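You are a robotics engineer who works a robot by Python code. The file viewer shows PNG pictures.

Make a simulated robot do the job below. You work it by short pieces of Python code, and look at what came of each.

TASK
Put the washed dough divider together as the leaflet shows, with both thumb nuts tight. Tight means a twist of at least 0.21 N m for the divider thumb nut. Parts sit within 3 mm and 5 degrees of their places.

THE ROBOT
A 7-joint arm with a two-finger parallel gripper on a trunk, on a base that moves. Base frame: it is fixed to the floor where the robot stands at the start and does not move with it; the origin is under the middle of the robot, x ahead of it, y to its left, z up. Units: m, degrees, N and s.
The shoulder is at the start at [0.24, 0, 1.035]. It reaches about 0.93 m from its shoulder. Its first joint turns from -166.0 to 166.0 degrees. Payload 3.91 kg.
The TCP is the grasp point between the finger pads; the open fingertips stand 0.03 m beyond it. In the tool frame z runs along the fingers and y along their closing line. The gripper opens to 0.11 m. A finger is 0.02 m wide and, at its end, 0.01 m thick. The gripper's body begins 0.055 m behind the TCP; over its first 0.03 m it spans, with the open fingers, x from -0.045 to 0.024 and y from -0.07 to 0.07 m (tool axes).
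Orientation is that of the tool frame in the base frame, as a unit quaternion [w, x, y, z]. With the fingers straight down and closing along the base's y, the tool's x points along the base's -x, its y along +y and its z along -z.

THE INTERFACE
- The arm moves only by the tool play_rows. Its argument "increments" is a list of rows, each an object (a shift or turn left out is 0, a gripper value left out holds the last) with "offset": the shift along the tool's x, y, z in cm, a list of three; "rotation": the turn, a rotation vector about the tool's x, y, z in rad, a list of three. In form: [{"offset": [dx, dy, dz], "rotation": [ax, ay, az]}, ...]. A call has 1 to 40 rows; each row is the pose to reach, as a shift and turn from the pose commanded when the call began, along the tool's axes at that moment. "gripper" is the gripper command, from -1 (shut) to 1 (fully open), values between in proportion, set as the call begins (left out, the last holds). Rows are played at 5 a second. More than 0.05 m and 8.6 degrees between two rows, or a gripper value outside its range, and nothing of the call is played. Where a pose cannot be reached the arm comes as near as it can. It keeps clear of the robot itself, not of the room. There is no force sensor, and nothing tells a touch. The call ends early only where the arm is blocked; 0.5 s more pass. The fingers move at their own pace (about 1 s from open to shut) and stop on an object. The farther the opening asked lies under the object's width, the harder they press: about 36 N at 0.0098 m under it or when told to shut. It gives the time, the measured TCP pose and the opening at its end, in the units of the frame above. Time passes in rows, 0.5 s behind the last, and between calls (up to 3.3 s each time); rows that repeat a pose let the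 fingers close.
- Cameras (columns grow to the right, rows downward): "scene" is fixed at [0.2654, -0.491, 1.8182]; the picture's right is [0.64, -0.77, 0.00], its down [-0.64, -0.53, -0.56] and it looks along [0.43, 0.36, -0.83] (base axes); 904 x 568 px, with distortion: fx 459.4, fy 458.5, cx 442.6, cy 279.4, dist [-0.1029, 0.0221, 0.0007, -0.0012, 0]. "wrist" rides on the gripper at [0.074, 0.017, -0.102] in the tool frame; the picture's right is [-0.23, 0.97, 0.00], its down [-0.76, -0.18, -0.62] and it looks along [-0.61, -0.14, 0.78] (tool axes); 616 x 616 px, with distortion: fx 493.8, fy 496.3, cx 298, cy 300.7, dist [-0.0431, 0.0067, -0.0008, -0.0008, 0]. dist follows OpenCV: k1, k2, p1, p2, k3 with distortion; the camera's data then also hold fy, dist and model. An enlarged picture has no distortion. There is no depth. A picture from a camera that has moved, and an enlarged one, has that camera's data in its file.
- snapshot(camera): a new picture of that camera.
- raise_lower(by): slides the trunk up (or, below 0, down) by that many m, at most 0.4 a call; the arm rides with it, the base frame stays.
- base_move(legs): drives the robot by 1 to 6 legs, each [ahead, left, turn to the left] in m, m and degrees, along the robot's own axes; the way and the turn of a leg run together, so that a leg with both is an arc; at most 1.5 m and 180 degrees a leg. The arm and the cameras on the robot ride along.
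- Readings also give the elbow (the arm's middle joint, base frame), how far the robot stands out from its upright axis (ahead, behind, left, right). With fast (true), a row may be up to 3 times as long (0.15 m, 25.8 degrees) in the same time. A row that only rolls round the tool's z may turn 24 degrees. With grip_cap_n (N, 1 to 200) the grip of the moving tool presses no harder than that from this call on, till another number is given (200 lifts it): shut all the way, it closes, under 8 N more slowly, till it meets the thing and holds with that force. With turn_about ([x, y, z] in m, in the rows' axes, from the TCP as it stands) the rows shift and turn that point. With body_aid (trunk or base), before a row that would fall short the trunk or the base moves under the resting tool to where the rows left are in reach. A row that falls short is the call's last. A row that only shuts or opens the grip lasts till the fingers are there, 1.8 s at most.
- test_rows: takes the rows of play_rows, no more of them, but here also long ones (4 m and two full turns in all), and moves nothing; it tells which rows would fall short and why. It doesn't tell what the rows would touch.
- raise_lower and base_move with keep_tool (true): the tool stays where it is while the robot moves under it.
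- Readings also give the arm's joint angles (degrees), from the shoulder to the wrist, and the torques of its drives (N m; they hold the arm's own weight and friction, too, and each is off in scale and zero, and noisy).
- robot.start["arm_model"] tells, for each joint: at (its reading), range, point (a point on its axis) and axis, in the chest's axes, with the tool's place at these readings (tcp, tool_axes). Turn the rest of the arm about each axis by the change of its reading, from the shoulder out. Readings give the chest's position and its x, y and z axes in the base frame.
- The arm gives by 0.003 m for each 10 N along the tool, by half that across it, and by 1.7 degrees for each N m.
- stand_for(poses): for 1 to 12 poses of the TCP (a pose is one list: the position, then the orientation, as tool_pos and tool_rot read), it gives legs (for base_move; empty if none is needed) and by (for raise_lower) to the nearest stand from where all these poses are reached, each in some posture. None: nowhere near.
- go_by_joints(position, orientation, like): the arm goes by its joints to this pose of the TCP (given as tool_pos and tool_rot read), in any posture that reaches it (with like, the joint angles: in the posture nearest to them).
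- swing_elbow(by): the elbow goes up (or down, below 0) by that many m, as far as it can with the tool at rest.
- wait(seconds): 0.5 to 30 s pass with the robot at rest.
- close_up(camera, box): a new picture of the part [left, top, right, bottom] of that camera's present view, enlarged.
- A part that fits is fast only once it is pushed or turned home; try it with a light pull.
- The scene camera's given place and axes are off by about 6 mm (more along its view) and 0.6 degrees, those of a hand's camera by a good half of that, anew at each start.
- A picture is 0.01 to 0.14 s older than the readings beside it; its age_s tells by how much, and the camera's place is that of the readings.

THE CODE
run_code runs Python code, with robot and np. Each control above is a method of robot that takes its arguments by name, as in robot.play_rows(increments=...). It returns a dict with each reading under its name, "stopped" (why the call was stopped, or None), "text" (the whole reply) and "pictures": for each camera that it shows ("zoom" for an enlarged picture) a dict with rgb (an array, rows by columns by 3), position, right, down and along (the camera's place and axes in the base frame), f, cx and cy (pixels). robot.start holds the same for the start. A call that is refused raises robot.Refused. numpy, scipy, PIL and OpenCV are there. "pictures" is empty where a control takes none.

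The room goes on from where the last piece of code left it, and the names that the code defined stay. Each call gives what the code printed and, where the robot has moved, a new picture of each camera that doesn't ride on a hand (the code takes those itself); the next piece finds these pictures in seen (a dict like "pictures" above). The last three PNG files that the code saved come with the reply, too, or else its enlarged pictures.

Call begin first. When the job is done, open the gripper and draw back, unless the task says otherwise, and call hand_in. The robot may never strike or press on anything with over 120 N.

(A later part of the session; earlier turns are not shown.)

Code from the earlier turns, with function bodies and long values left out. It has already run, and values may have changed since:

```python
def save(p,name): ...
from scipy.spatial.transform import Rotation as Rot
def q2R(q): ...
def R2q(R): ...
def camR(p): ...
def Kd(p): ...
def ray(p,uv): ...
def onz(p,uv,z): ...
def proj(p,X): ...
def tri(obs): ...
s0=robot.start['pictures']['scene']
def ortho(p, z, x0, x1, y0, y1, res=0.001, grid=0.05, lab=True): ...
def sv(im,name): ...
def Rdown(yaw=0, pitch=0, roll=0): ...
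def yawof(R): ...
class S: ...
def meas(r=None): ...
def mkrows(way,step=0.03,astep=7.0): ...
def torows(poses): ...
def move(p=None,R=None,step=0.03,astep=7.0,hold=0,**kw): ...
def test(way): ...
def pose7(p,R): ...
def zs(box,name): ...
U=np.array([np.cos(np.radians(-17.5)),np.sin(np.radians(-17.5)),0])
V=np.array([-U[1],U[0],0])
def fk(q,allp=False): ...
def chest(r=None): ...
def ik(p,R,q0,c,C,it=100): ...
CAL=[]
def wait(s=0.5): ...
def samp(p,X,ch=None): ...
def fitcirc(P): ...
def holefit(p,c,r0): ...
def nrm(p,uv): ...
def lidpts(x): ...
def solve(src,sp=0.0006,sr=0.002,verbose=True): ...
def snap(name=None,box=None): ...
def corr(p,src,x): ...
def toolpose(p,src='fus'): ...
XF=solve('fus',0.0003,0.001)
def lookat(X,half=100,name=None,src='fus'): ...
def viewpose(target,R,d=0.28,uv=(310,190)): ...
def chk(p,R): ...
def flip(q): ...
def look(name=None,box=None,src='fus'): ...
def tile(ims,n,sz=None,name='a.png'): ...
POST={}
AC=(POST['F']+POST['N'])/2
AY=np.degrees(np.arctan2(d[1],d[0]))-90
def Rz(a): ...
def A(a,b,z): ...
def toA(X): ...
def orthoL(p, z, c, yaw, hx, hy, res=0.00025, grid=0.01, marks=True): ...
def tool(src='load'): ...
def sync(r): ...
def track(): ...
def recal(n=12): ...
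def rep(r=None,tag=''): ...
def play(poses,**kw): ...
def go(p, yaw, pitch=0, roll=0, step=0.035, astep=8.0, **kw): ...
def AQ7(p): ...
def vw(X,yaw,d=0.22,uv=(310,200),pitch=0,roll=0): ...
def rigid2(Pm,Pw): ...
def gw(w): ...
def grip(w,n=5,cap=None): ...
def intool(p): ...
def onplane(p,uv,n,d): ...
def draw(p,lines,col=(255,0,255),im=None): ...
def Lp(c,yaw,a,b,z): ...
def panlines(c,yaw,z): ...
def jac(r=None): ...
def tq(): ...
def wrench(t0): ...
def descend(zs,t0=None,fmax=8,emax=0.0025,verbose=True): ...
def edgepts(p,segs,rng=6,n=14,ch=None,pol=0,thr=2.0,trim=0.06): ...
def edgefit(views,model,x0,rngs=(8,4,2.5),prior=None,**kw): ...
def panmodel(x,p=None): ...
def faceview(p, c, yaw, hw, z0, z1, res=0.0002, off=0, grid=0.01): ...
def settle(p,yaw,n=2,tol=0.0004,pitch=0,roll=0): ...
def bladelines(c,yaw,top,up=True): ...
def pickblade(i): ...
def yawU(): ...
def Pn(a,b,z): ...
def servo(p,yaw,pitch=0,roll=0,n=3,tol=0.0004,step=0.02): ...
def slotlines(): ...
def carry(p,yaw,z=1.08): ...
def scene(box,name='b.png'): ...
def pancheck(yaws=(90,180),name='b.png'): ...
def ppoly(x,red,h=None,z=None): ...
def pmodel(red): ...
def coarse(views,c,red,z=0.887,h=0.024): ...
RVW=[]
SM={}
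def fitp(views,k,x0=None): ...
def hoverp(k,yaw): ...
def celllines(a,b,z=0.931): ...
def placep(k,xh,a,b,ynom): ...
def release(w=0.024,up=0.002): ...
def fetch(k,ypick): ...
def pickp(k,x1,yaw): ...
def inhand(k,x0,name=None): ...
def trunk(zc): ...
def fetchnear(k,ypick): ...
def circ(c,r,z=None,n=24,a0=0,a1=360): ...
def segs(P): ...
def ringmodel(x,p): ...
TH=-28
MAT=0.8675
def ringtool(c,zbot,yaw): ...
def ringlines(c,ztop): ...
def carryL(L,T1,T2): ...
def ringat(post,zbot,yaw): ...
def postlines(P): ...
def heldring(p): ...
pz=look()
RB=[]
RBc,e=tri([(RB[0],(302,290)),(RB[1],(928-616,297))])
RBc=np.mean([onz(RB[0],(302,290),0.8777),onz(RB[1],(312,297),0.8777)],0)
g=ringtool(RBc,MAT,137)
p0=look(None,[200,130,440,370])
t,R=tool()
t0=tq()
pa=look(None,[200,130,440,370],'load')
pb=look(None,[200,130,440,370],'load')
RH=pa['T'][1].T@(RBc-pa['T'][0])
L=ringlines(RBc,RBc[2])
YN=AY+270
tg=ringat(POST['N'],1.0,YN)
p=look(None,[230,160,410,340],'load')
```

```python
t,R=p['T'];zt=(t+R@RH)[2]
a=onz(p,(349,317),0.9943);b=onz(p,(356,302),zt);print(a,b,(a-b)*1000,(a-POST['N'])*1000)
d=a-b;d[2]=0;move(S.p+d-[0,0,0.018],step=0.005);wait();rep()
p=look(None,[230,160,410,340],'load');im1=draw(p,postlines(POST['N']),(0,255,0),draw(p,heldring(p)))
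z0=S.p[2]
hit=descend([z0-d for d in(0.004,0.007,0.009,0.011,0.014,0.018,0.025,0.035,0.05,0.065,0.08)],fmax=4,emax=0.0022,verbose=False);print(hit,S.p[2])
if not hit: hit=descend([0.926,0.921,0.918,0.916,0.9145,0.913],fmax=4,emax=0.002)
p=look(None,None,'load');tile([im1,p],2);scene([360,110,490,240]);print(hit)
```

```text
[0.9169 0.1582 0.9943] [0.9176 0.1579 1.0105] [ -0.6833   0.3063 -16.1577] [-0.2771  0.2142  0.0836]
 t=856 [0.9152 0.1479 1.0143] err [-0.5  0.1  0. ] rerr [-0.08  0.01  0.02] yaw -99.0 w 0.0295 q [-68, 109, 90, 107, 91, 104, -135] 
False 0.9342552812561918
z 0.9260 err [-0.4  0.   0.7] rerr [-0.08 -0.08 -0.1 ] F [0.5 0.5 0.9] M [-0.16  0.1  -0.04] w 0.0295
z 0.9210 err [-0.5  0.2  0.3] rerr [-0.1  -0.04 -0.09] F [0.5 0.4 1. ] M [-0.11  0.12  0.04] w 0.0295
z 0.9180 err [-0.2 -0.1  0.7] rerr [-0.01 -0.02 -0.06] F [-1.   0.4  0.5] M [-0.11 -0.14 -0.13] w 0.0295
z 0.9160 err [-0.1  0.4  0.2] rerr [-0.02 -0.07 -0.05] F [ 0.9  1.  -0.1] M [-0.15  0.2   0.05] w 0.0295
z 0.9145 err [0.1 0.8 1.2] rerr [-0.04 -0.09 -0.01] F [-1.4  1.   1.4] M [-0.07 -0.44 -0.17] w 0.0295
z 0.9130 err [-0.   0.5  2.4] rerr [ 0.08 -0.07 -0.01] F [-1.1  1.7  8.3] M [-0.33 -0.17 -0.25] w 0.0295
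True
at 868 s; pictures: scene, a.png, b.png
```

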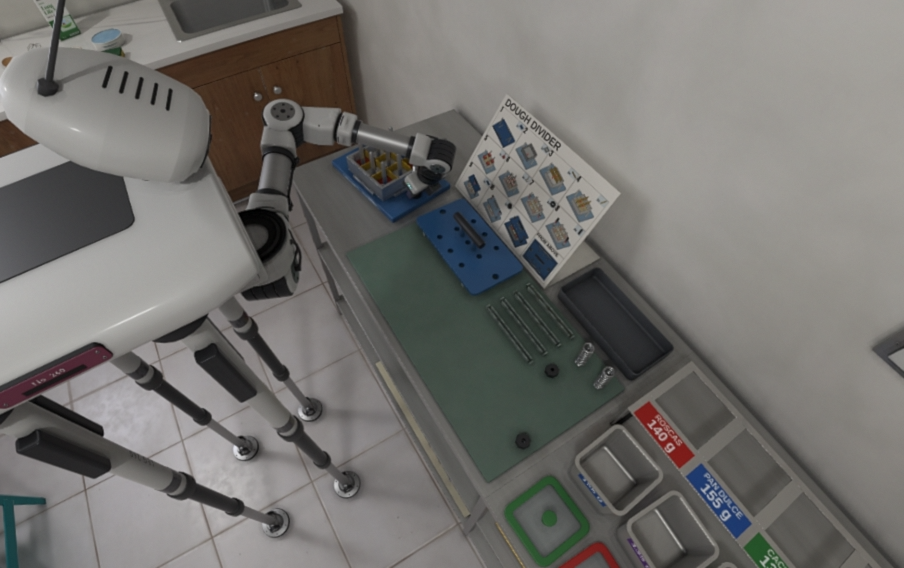

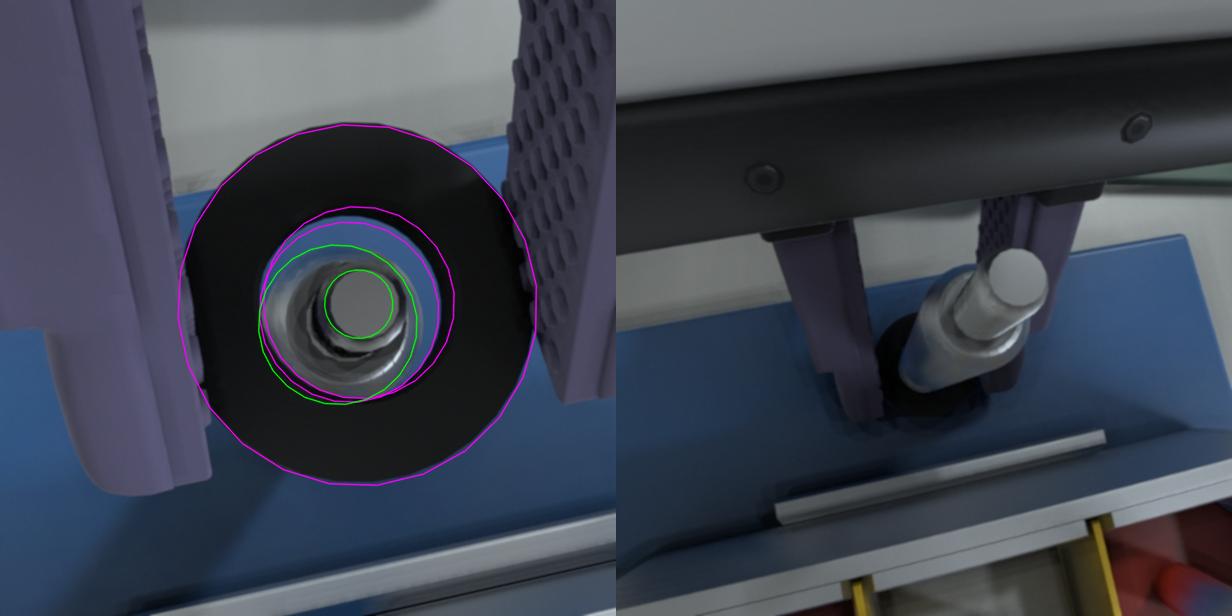

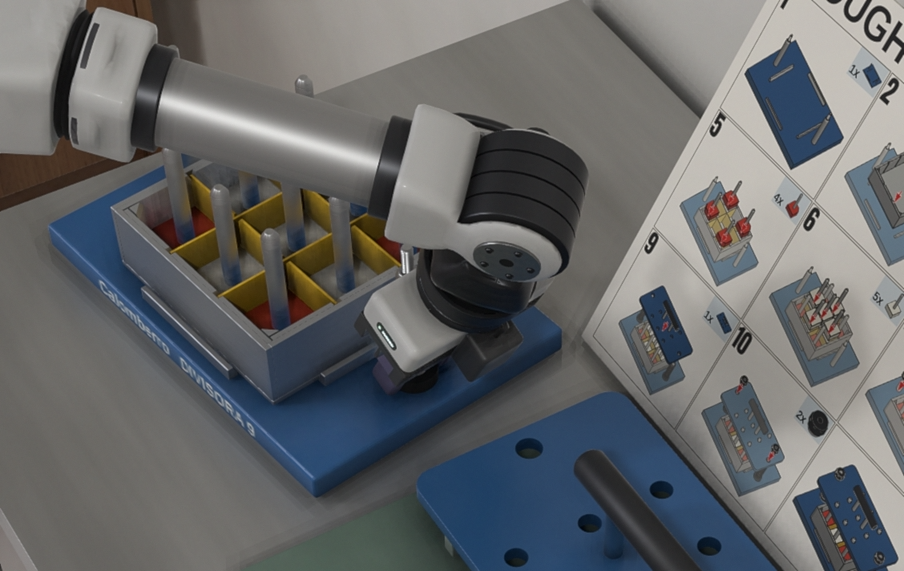

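```python
move(S.p+[0,0,0.003]);grip(0.044,6);move(S.p+[0,0,0.02],step=0.01);move([S.p[0],S.p[1],1.07],step=0.02)
go([0.86,0.05,1.09],200,0);go([0.76,-0.25,1.08],60);grip(0.11,4)
X=onz(RVW[1],(1012-616,135),0.863);print('rack foot',X,X@U,X@V);X,e=tri([(RVW[1],(1017-616,22)),(s0,(627,408))]);print('rack top',X,e,X@U,X@V)
for k in('sprA','sprB'): print(k,SM[k]@U,SM[k]@V)
Sc=(SM['sprA']+SM['sprB'])/2-[0,0,0.03];SPV=[]
for y in(-20,-75):
    R=Rdown(y);print(chk(viewpose(Sc,R,0.27,(310,190)),R))
    vw(Sc,y,0.27,(310,190));SPV.append(lookat(Sc,110))
tile(SPV,2)
```

```text
rack foot [ 0.7082 -0.5937  0.863 ] 0.8539450636540382 -0.35324559685853435
rack top [ 0.7057 -0.5876  0.9662] [array([4.6, 3.8]), array([ 0.6, -1.6])] 0.8497523219677602 -0.3481679702830994
sprA 0.8907565865402877 -0.20382034703257904
sprB 0.8903412647693789 -0.26914408511363846
(array([ 14., 105.,  89.,  58.,  78.,  99., 110.]), np.float64(0.0))
(array([ 10., 103.,  86.,  59.,  81., 100., 168.]), np.float64(0.0))
Traceback (most recent call last):
  File "code76", line 9, in <module>
    vw(Sc,y,0.27,(310,190));SPV.append(lookat(Sc,110))
    ~~^^^^^^^^^^^^^^^^^^^^^
  File "code26", line 5, in vw
    R=Rdown(yaw,pitch,roll);go(viewpose(X,R,d,uv),yaw,pitch,roll);wait();track()
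                            ~~^^^^^^^^^^^^^^^^^^^^^^^^^^^^^^^^^^^
  File "code25", line 45, in go
    assert abs(AQ7(p)-yaw)<168,('joint 7',AQ7(p)-yaw)
           ^^^^^^^^^^^^^^^^^^^
AssertionError: ('joint 7', np.float64(170.3764461308941))
at 884 s; pictures: scene, 1166_zoom.png
```

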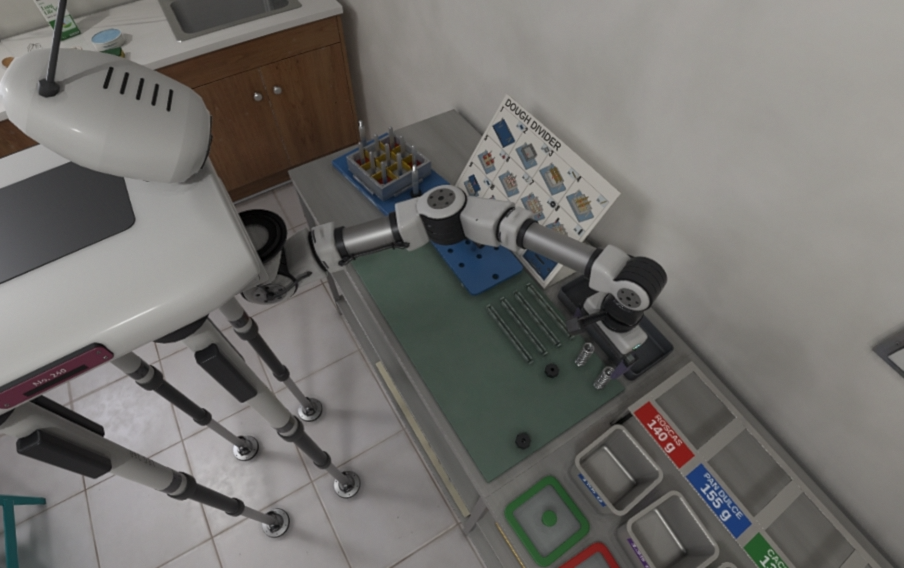

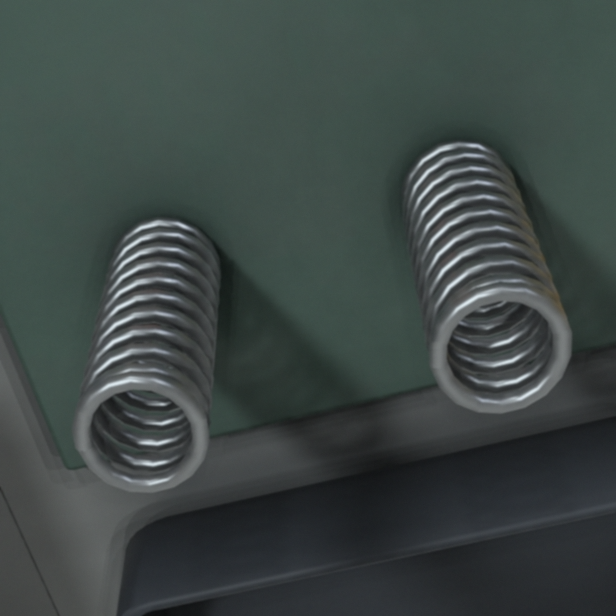

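```python
vw(Sc,-65,0.27,(310,190));SPV.append(lookat(Sc,110))
vw(Sc+[0,0,0.01],35,0.29,(310,190));SPV.append(lookat(Sc,110));rep()
tile(SPV,3)
```

```text
t=890 [ 0.7361 -0.5149  1.0791] err [-0.7  0.7  0.8] rerr [ 0.07  0.1  -0.11] yaw 34.9 w 0.1101 q [25, 105, 87, 39, 82, 103, 62]
at 890 s; pictures: scene, a.png
```

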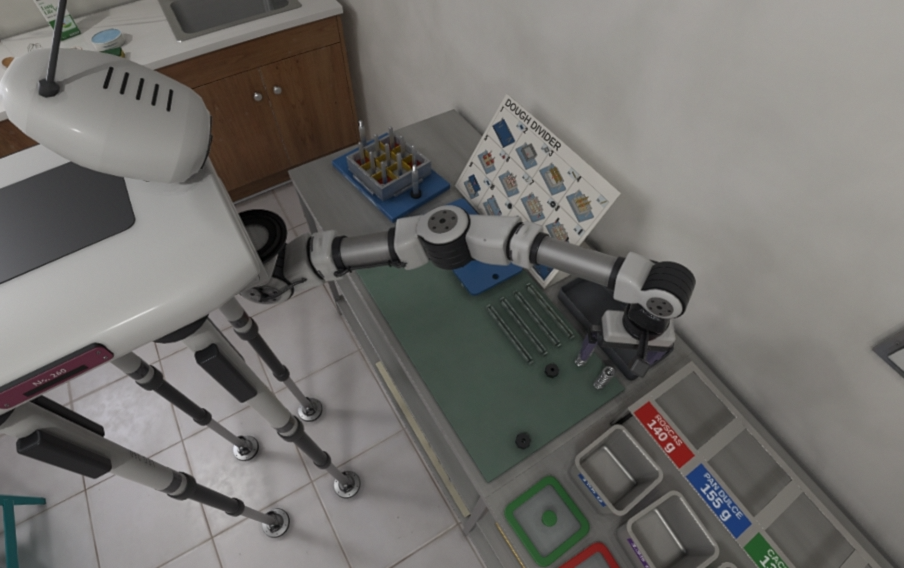

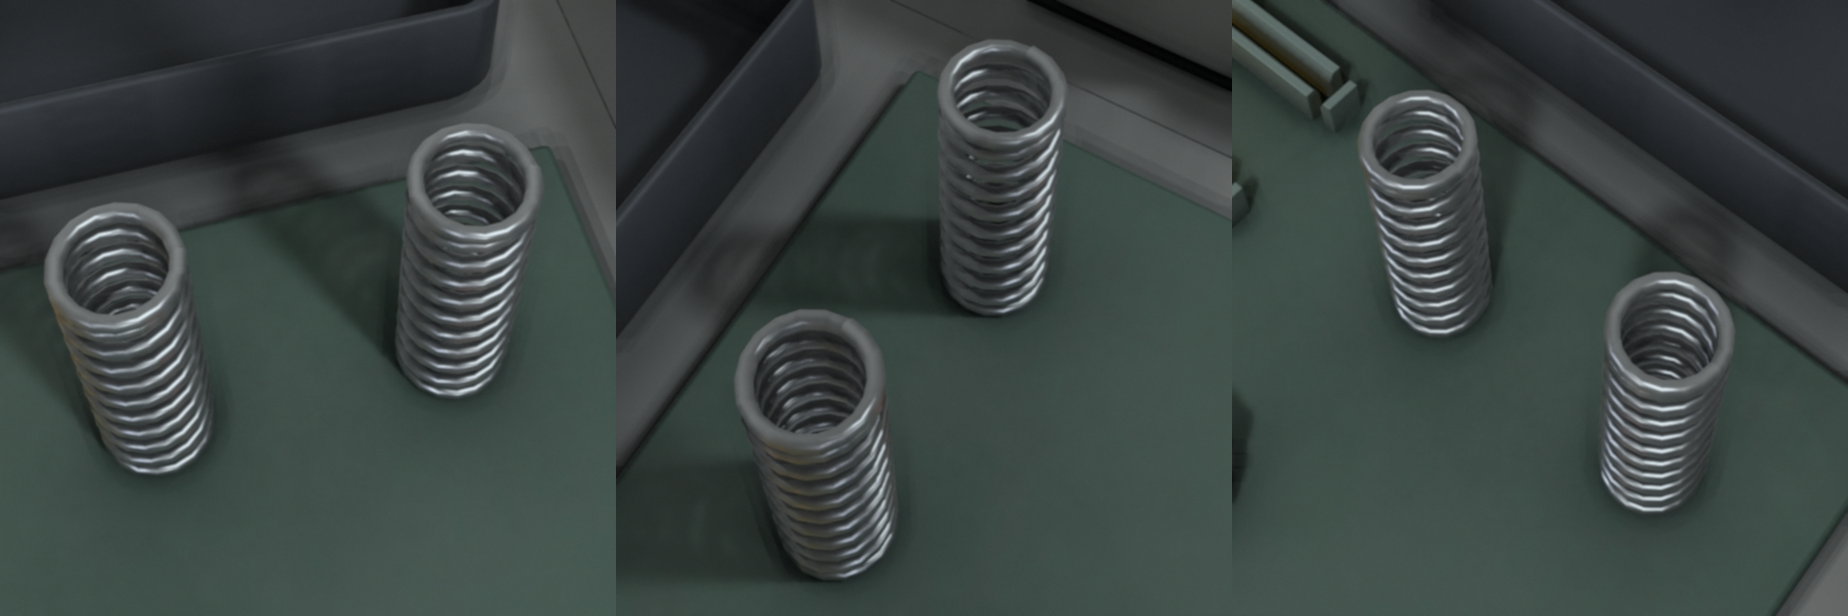

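```python
SA,e=tri([(SPV[0],(115,262)),(SPV[1],(810-616,378)),(SPV[2],(1418-1232,141))]);print(SA,e)
SB,e=tri([(SPV[0],(474,180)),(SPV[1],(1002-616,91)),(SPV[2],(1668-1232,329))]);print(SB,e)
print('OD',np.linalg.norm(onz(SPV[0],(45,262),SA[2])-onz(SPV[0],(186,262),SA[2])),'ID',np.linalg.norm(onz(SPV[0],(63,262),SA[2])-onz(SPV[0],(168,262),SA[2])))
print('foot',tri([(SPV[0],(156,425)),(SPV[1],(836-616,520)),(SPV[2],(1440-1232,290))]))
recal()
def sprlines(c,zt): return [circ(c,0.0125,zt),circ(c,0.0095,zt),circ(c,0.0125,zt-0.072)]
def pickspring(c,yaw=-18):
    g=np.array([c[0],c[1],0.934])
    go([c[0],c[1],1.06],yaw);grip(0.04,5);go(g+[0,0,0.06],yaw);wait();track()
    servo(g+[0,0,0.04],yaw);p0=look(None,[200,100,440,340])
    t,R=tool();move(S.p+(g-t),step=0.008);wait();rep()
    print(grip(0,8,cap=20));pa=look(None,[200,130,440,370],'load')
    move(S.p+[0,0,0.01],step=0.004);move(S.p+[0,0,0.13],step=0.02);wait();rep();pb=look(None,[200,130,440,370],'load')
    H_=pa['T'][1].T@(c-pa['T'][0]);print(H_);H_[1]=0
    t,R=pb['T'];cc=t+R@H_
    tile([draw(p0,sprlines(c,c[2])),draw(pa,sprlines(c,c[2])),draw(pb,sprlines(cc,cc[2]))],3);return H_
SH=pickspring(SA)
```

```text
[ 0.7888 -0.462   0.9394] [array([1.7, 2.3]), array([-0.6, -0.2]), array([ 0.3, -2. ])]
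[ 0.7684 -0.5232  0.9401] [array([ 0.8, -0. ]), array([-0.1,  0.4]), array([-0.1, -0.4])]
OD 0.02424855947656427 ID 0.01805743785092737
foot (array([ 0.7888, -0.4611,  0.8683]), [array([ 0.5, -2.7]), array([1.8, 3. ]), array([ 0.5, -0.2])])
recal n 12 [-0.47  0.29  0.52] [-0.02  0.05 -0.04]
servo 2 err [1.1 0.6 0.2] [-0.18  0.13 -0.12]
 t=901 [ 0.7887 -0.4619  0.9336] err [ 0.2  0.7 -0.2] rerr [-0.18  0.   -0.1 ] yaw -18.1 w 0.0399 q [9, 93, 89, 60, 87, 92, 112] 
0.0248
 t=907 [ 0.7891 -0.4618  1.0745] err [0.5 0.7 0.7] rerr [-0.2  -0.03 -0.1 ] yaw -18.1 w 0.0248 q [13, 104, 85, 50, 82, 103, 116] 
[-0.     -0.0002 -0.0059]
at 907 s; pictures: scene, a.png
```

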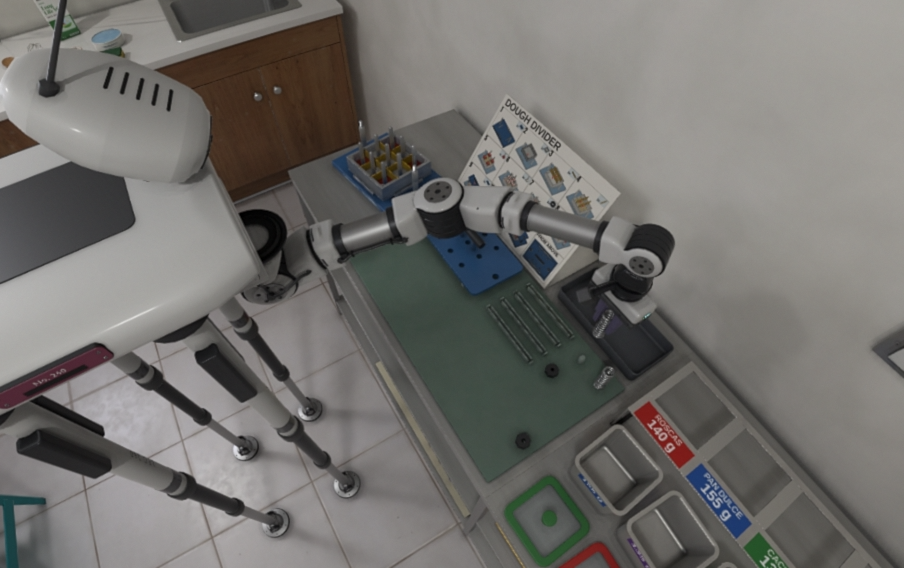

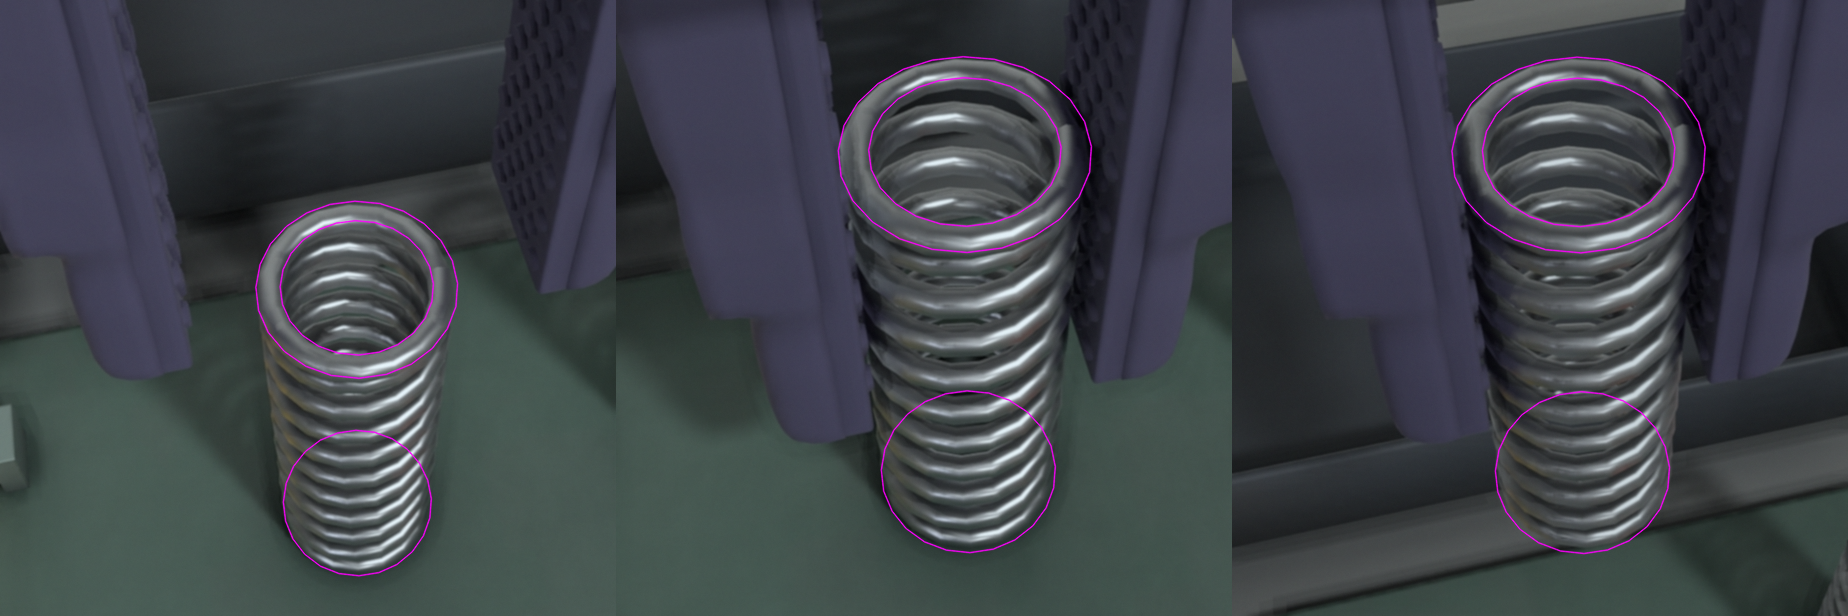

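```python
def placespring(P,H_,yaw=AY+90):
    tg=np.array([P[0],P[1],0.998+0.072])-Rdown(yaw)@H_
    go([S.p[0],S.p[1],1.10],yawU());go([0.76,-0.25,1.10],30);go([tg[0],tg[1],1.10],yaw);wait();track()
    servo(tg,yaw,step=0.01)
    p=look(None,[200,80,440,320],'load');t,R=p['T'];cc=t+R@H_;im=draw(p,postlines(P),(0,255,0),draw(p,sprlines(cc,cc[2])))
    z0=S.p[2]
    hit=descend([z0-d for d in(0.003,0.006,0.009,0.015,0.021,0.024,0.027,0.030,0.035,0.045,0.06,0.08,0.097)],fmax=4,emax=0.0025,verbose=False);print(hit,S.p[2])
    if not hit: hit=descend([0.963,0.960,0.958,0.956,0.954],fmax=4,emax=0.002)
    p=look(None,[200,80,440,320],'load');tile([im,p],2);rep()
placespring(POST['F'],SH);scene([320,80,420,180]);
```

```text
servo 2 err [-1.  -0.4 -0.4] [-0.08  0.12 -0.14]
False 0.967051834805156
z 0.9630 err [-0.6  1.3 -0.5] rerr [-0.2   0.1  -0.03] F [1.9 1.  1.8] M [-0.18  0.38 -0.03] w 0.0248
z 0.9600 err [-0.1  0.8 -0.4] rerr [-0.18  0.08 -0.06] F [1.9 0.2 1.2] M [0.05 0.44 0.01] w 0.0248
z 0.9580 err [-0.3  0.6  0.8] rerr [-0.17  0.05 -0.06] F [3.5 1.  4.8] M [-0.18  0.8  -0.01] w 0.0248
 t=931 [0.9558 0.405  0.9588] err [-0.3  0.6  0.8] rerr [-0.17  0.05 -0.06] yaw 81.0 w 0.0248 q [-85, 94, 86, 73, 87, 95, 93]
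at 931 s; pictures: scene, a.png, b.png
```

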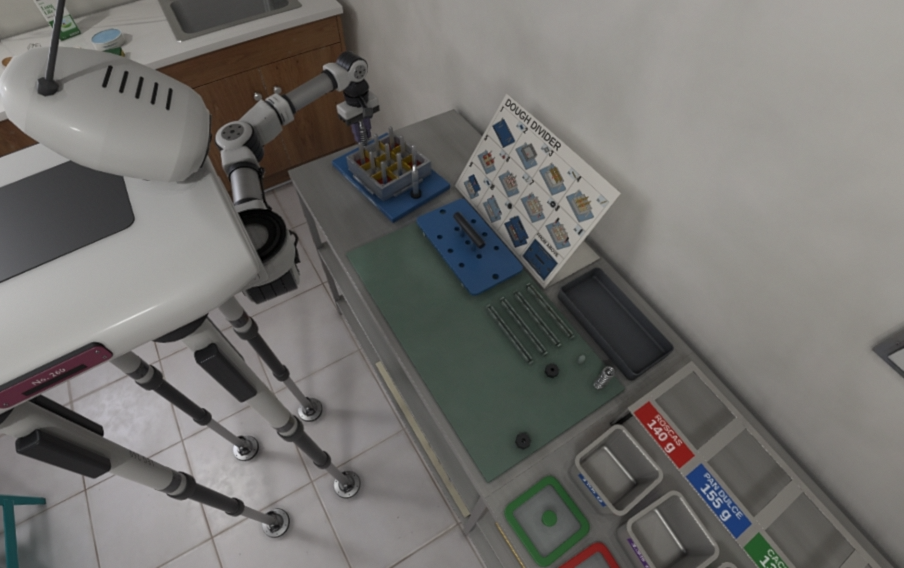

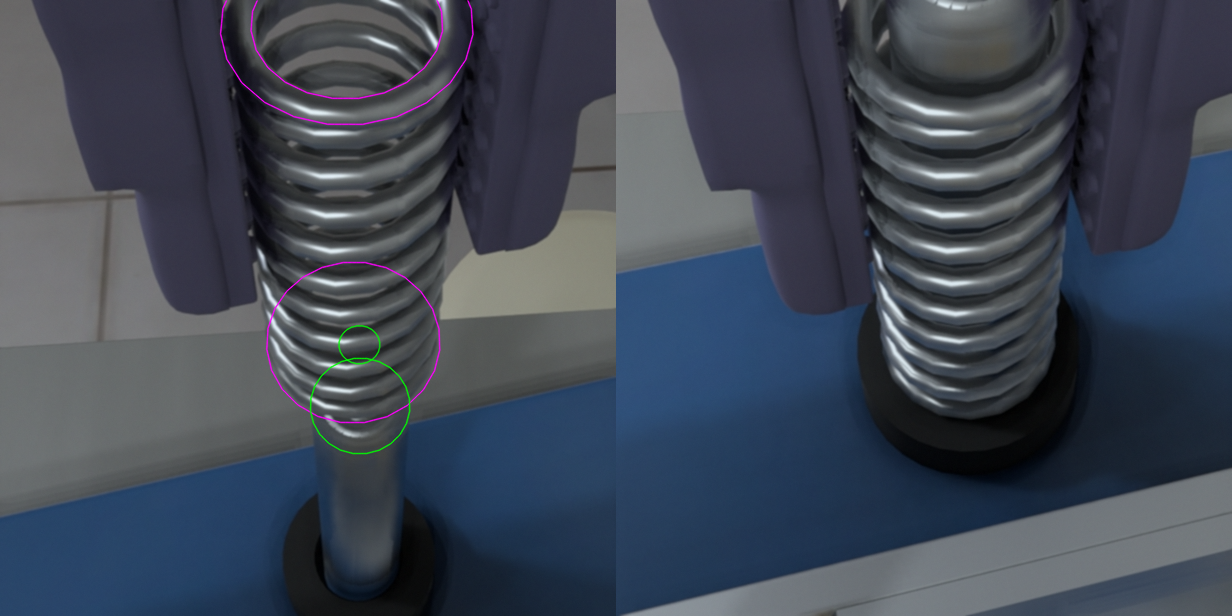

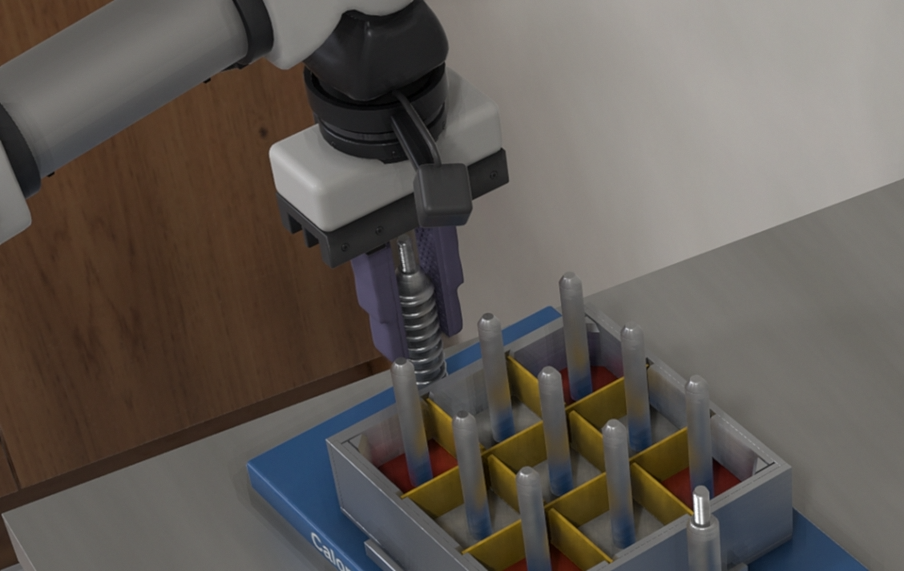

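```python
move(S.p+[0,0,0.001]);grip(0.04,6);move(S.p+[0,0,0.03],step=0.01);move([S.p[0],S.p[1],1.07],step=0.02)
go([0.76,-0.25,1.06],10)
tx=test([([SB[0],SB[1],z],Rdown(-18)) for z in(1.06,0.934,1.075,1.10)]);print(tx)
assert 'every' in tx
SH=pickspring(SB)
```

```text
would fall short: row 4 (row 4: the arm is stretched; short by 0.013 m and 0.0 degrees; the last pose is in reach with the trunk moved by 0.05 m; with body_aid the robot looks for a place from which the rows are in reach)
Traceback (most recent call last):
  File "code80", line 5, in <module>
    assert 'every' in tx
           ^^^^^^^^^^^^^
AssertionError
at 940 s; pictures: scene
```

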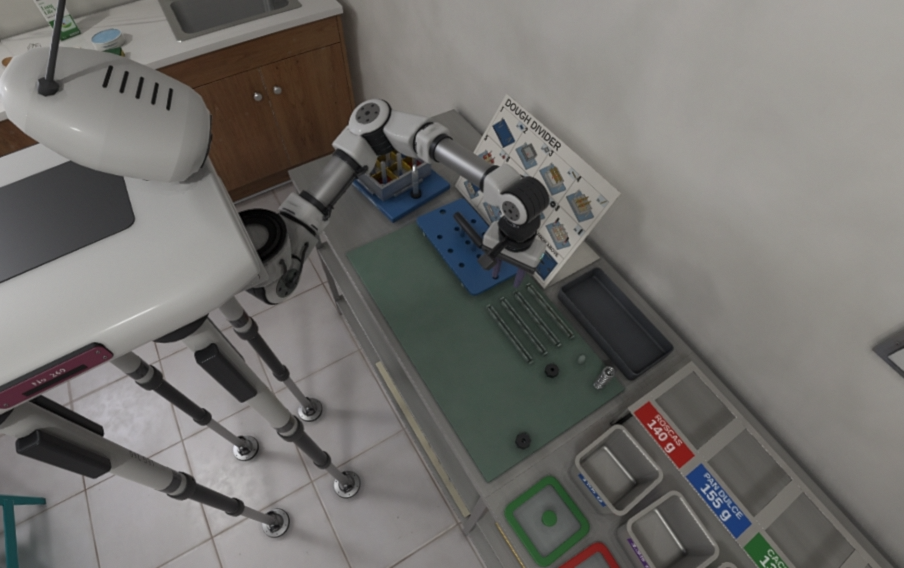

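```python
c=SB;yaw=-18;g=np.array([c[0],c[1],0.934])
go([0.76,-0.45,1.04],yaw);go([c[0],c[1],1.01],yaw);wait();track()
servo(g+[0,0,0.042],yaw);p0=look(None,[200,100,440,340])
t,R=tool();move(S.p+(g-t),step=0.008);wait();rep()
print(grip(0,8,cap=20));pa=look(None,[200,130,440,370],'load')
move(S.p+[0,0,0.01],step=0.004);move(S.p+[0,0,0.07],step=0.02);go([0.75,-0.42,1.06],yaw);wait();rep();pb=look(None,[200,130,440,370],'load')
SH=pa['T'][1].T@(c-pa['T'][0]);print(SH);SH[1]=0
t,R=pb['T'];cc=t+R@SH
tile([draw(p0,sprlines(c,c[2])),draw(pa,sprlines(c,c[2])),draw(pb,sprlines(cc,cc[2]))],3,400)
```

```text
servo 2 err [-0.2 -0.2 -0.9] [ 0.05 -0.03 -0.08]
 t=948 [ 0.7674 -0.5242  0.9341] err [-0.3  0.  -0.7] rerr [ 0.03 -0.12 -0.22] yaw -18.1 w 0.0398 q [24, 95, 95, 40, 83, 90, 118] 
0.0246
 t=955 [ 0.749  -0.4192  1.0596] err [-1.   0.8 -0.4] rerr [ 0.14 -0.07 -0.15] yaw -18.2 w 0.0246 q [3, 106, 87, 72, 75, 98, 104] 
[-0.0004  0.001  -0.006 ]
at 955 s; pictures: scene, a.png
```

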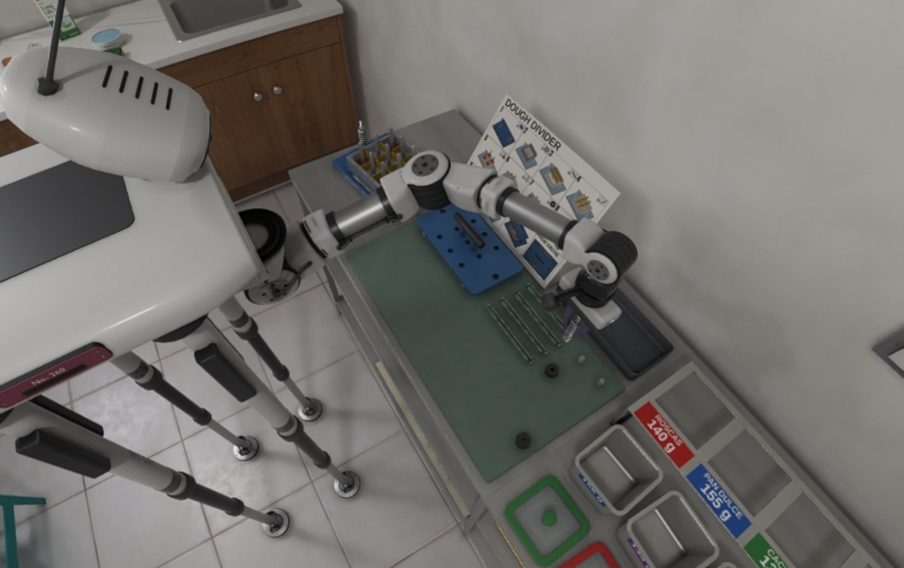

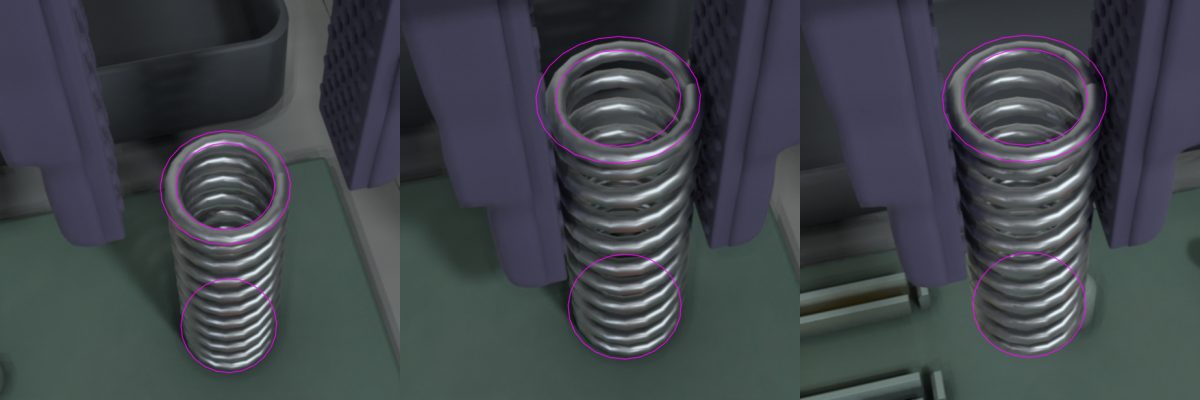

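```python
SH=np.array([-0.0002,0,-0.0055])
placespring(POST['N'],SH);scene([360,120,470,230]);
```

```text
servo 2 err [ 0.4 -0.5  0. ] [ 0.02 -0.35  0.16]
False 0.9675
z 0.9630 err [-0.5  0.3 -0.4] rerr [-0.   -0.26  0.37] F [2.1 0.5 1.5] M [-0.06  0.54 -0.02] w 0.0246
z 0.9600 err [-0.8  0.5  0.3] rerr [ 0.05 -0.25  0.33] F [-0.3 -0.2  1.9] M [ 0.05  0.08 -0.01] w 0.0246
z 0.9580 err [-0.3  1.1  2.2] rerr [-0.04 -0.19  0.38] F [-1.   0.   6.1] M [-0.26  0.08 -0.03] w 0.0246
 t=977 [0.9173 0.1578 0.9602] err [-0.3  1.1  2.2] rerr [-0.04 -0.19  0.38] yaw 81.3 w 0.0246 q [-78, 96, 86, 104, 83, 93, 55]
at 977 s; pictures: scene, a.png, b.png
```

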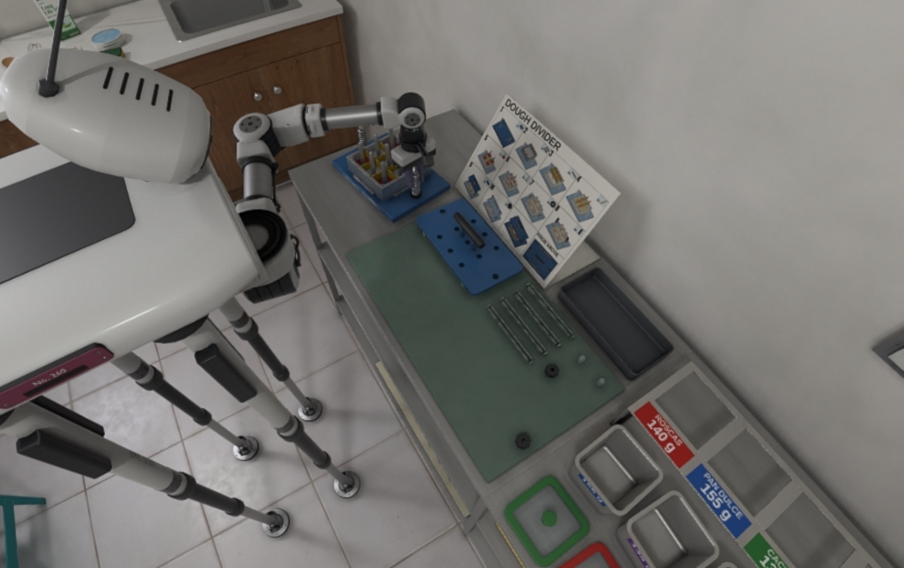

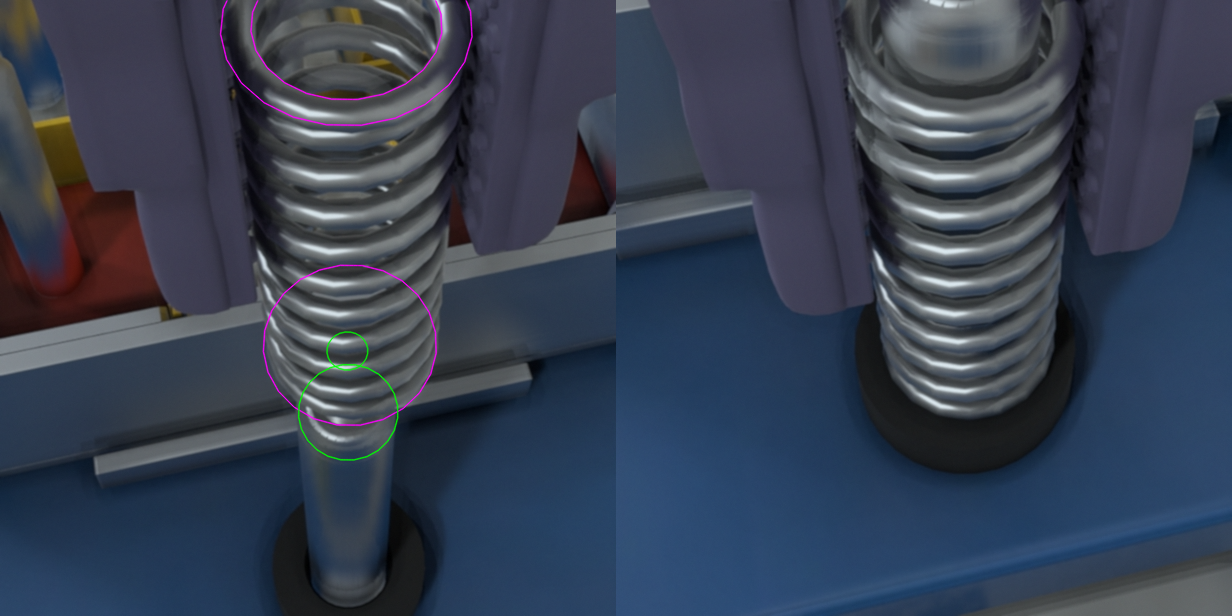

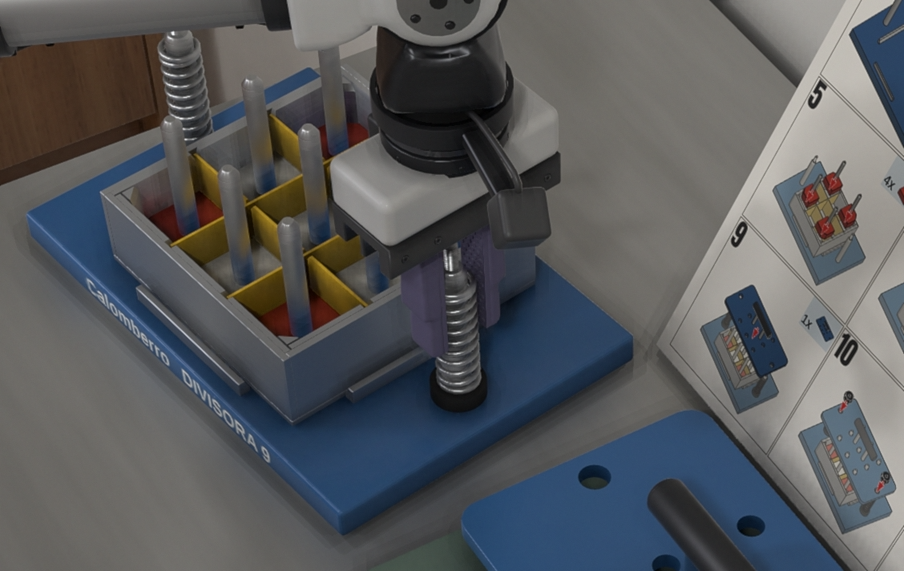

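```python
move(S.p+[0,0,0.002]);grip(0.04,6);move(S.p+[0,0,0.03],step=0.01);move([S.p[0],S.p[1],1.07],step=0.02)
LC=XF[:3].copy();LY=np.degrees(XF[3])
CV=[corr(CAL[i][1],'fus',XF) for i in(0,2,5,6,9,15,17,19,20)]
def hmodel(x,p):
    c=Lp(LC,LY,x[0],0,x[1]);d=Rz(LY)@[0,1,0.];v=c-p['position'];v-=d*(v@d);D=np.linalg.norm(v);v/=D;n=np.cross(d,v);s=x[2]/D
    return [(c+sg*n*x[2]*np.sqrt(1-s*s)-v*x[2]*s-d*0.04,c+sg*n*x[2]*np.sqrt(1-s*s)-v*x[2]*s+d*0.04) for sg in(-1,1)]
best=None
for z0 in(0.925,0.93,0.935,0.94):
    x,e=edgefit(CV,hmodel,[0,z0,0.009],rngs=(14,6,3),ch=[-1,0,1]);print(x,e)
    if best is None or e[1]<best[1]: best=(x,e[1])
HX=best[0]
sv(np.vstack([faceview(CV[0],LC,LY+90,0.075,0.88,0.96,0.0002),faceview(CV[7],LC,LY+90,0.075,0.88,0.96,0.0002)]),'a.png')
```

```text
[0.     0.9421 0.0109] (249, 0.26)
[0.     0.9421 0.0109] (249, 0.26)
code83:7: RuntimeWarning: invalid value encountered in sqrt
  return [(c+sg*n*x[2]*np.sqrt(1-s*s)-v*x[2]*s-d*0.04,c+sg*n*x[2]*np.sqrt(1-s*s)-v*x[2]*s+d*0.04) for sg in(-1,1)]
[0.     0.9421 0.0109] (249, 0.26)
[0.     0.9421 0.0109] (249, 0.26)
at 981 s; pictures: scene, a.png
```

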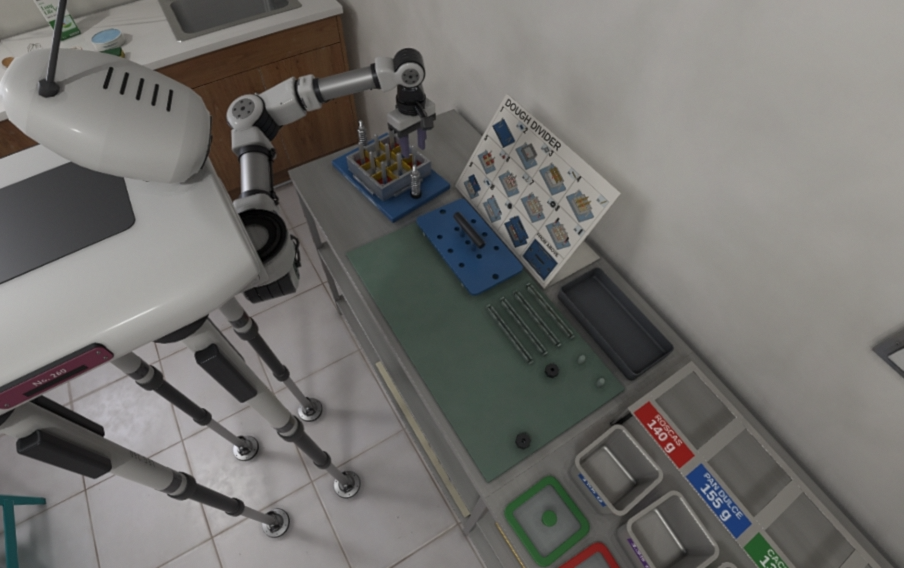

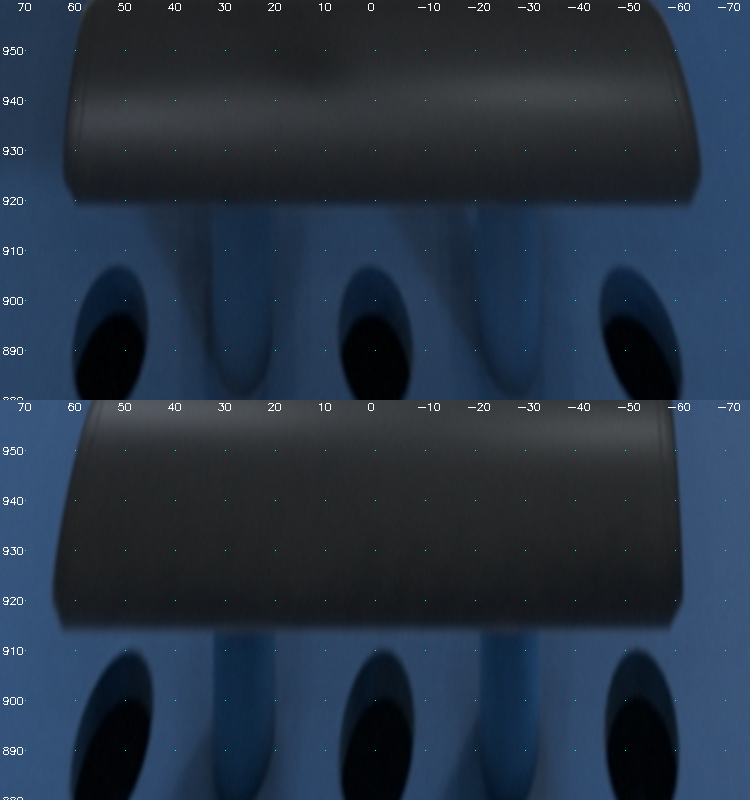

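```python
yaw=LY+90;g=np.array([LC[0],LC[1],0.952])
go([LC[0],LC[1],1.07],yaw);grip(0.045,5,cap=200);go(g+[0,0,0.06],yaw);wait();track();recal()
servo(g+[0,0,0.04],yaw);t,R=tool();move(S.p+(g-t),step=0.008);wait();rep()
print(grip(0,8));pa=look(None,None,'load');t0=tq()
move(S.p+[0,0,0.012],step=0.003);wait();print(wrench(t0));move(S.p+[0,0,0.05],step=0.01);wait(1);rep();print(wrench(t0));pb=look(None,None,'load')
def lidlines(c,R):
    L=[]
    for a,b,r in[(i*.053,j*.053,.0074) for i in(-1,0,1) for j in(-1,0,1)]+[(0,-.125,.0087),(0,.125,.0087)]:
        L.append([c+R@np.array([a+r*np.cos(t),b+r*np.sin(t),0]) for t in np.linspace(0,2*np.pi,17)])
    return L
L=lidlines(LC,Rz(LY));tile([draw(pa,L),draw(pb,carryL(L,pa['T'],pb['T']))],2)
```

```text
recal n 12 [ 0.09  0.39 -0.2 ] [-0.08  0.04  0.01]
servo 2 err [-0.4  0.1  1.2] [-0.11 -0.13  0.01]
 t=992 [ 0.8734 -0.0647  0.9514] err [-0.8  0.2  0.6] rerr [-0.03 -0.14 -0.02] yaw 71.7 w 0.0445 q [-54, 100, 89, 109, 80, 88, 36] 
0.0214
[-0.93    0.7015 -9.0976 -0.2564 -0.3659  0.0715]
 t=998 [ 0.8731 -0.065   1.0139] err [-1.1 -0.2  1. ] rerr [-0.02 -0.18 -0.  ] yaw 71.7 w 0.0214 q [-54, 104, 83, 107, 74, 92, 37] 
[-2.5788  1.128  -9.8148 -0.3349 -0.6855  0.031 ]
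at 998 s; pictures: scene, a.png
```

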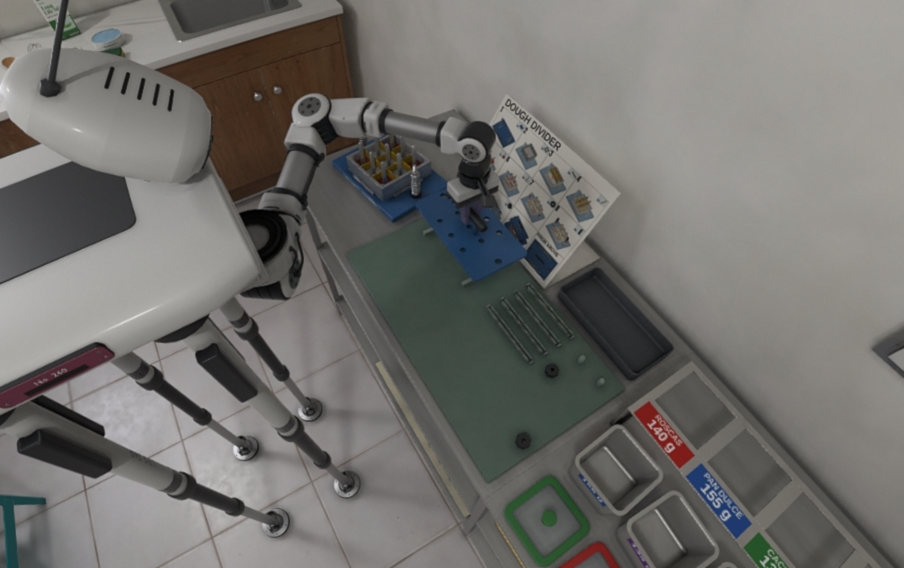

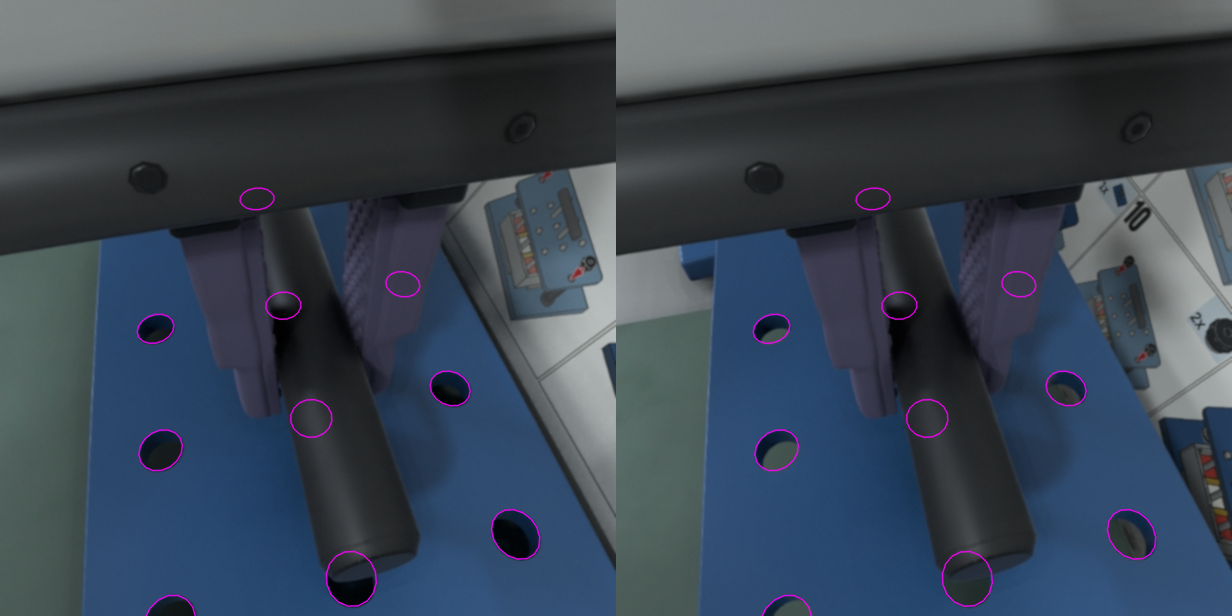

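```python
LH=(pa['T'][1].T@(LC-pa['T'][0]),pa['T'][1].T@Rz(LY));print(LH[0],np.degrees(Rot.from_matrix(Rdown(90)@LH[1]).as_rotvec()))
go([S.p[0],S.p[1],1.10],yaw,step=0.012);go([AC[0],AC[1],1.10],AY+90,step=0.02);wait(1);rep()
def lidfit(ps,LH):
    qs=[intool(p) for p in ps]
    def pose(x): return LH[0]+x[:3],Rot.from_rotvec(x[3:]).as_matrix()@LH[1]
    def m(x,p):
        c,R=pose(x);o=[]
        for a,b in[(-1,1),(-1,0),(1,0),(1,-1),(-1,-1)]:
            o+=segs([c+R@np.array([a*.053+.0075*np.cos(t),b*.053+.0075*np.sin(t),0]) for t in np.linspace(0,2*np.pi,25)])
        return o
    x,e=edgefit(qs,m,np.zeros(6),rngs=(5,3,2.5),n=1,trim=0.5,ch=[-1,0,1],thr=0.8,prior=lambda x:np.r_[x[:3]/0.001,x[3:]/0.01])
    print('lid in hand',x[:3]*1000,np.degrees(x[3:]),e);return pose(x),[draw(q,[list(s) for s in m(x,q)]) for q in qs]
zs_=[look(None,b,'load') for b in([390,0,610,220+0],[50,30,290,270],[380,130,580,330])]
LH2,ims=lidfit(zs_,LH);tile(ims,3)
```

```text
[-0.0011  0.0002  0.0589] [0.0822 0.1336 0.0075]
 t=1006 [0.9357 0.2827 1.1016] err [-0.7  1.2  1.6] rerr [0.02 0.21 0.07] yaw 81.2 w 0.0214 q [-82, 106, 77, 84, 75, 104, 76] 
lid in hand [ 0.0408 -0.0924  0.2048] [ 0.025  -0.0206  0.0396] (136, 0.57)
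at 1006 s; pictures: scene, a.png
```

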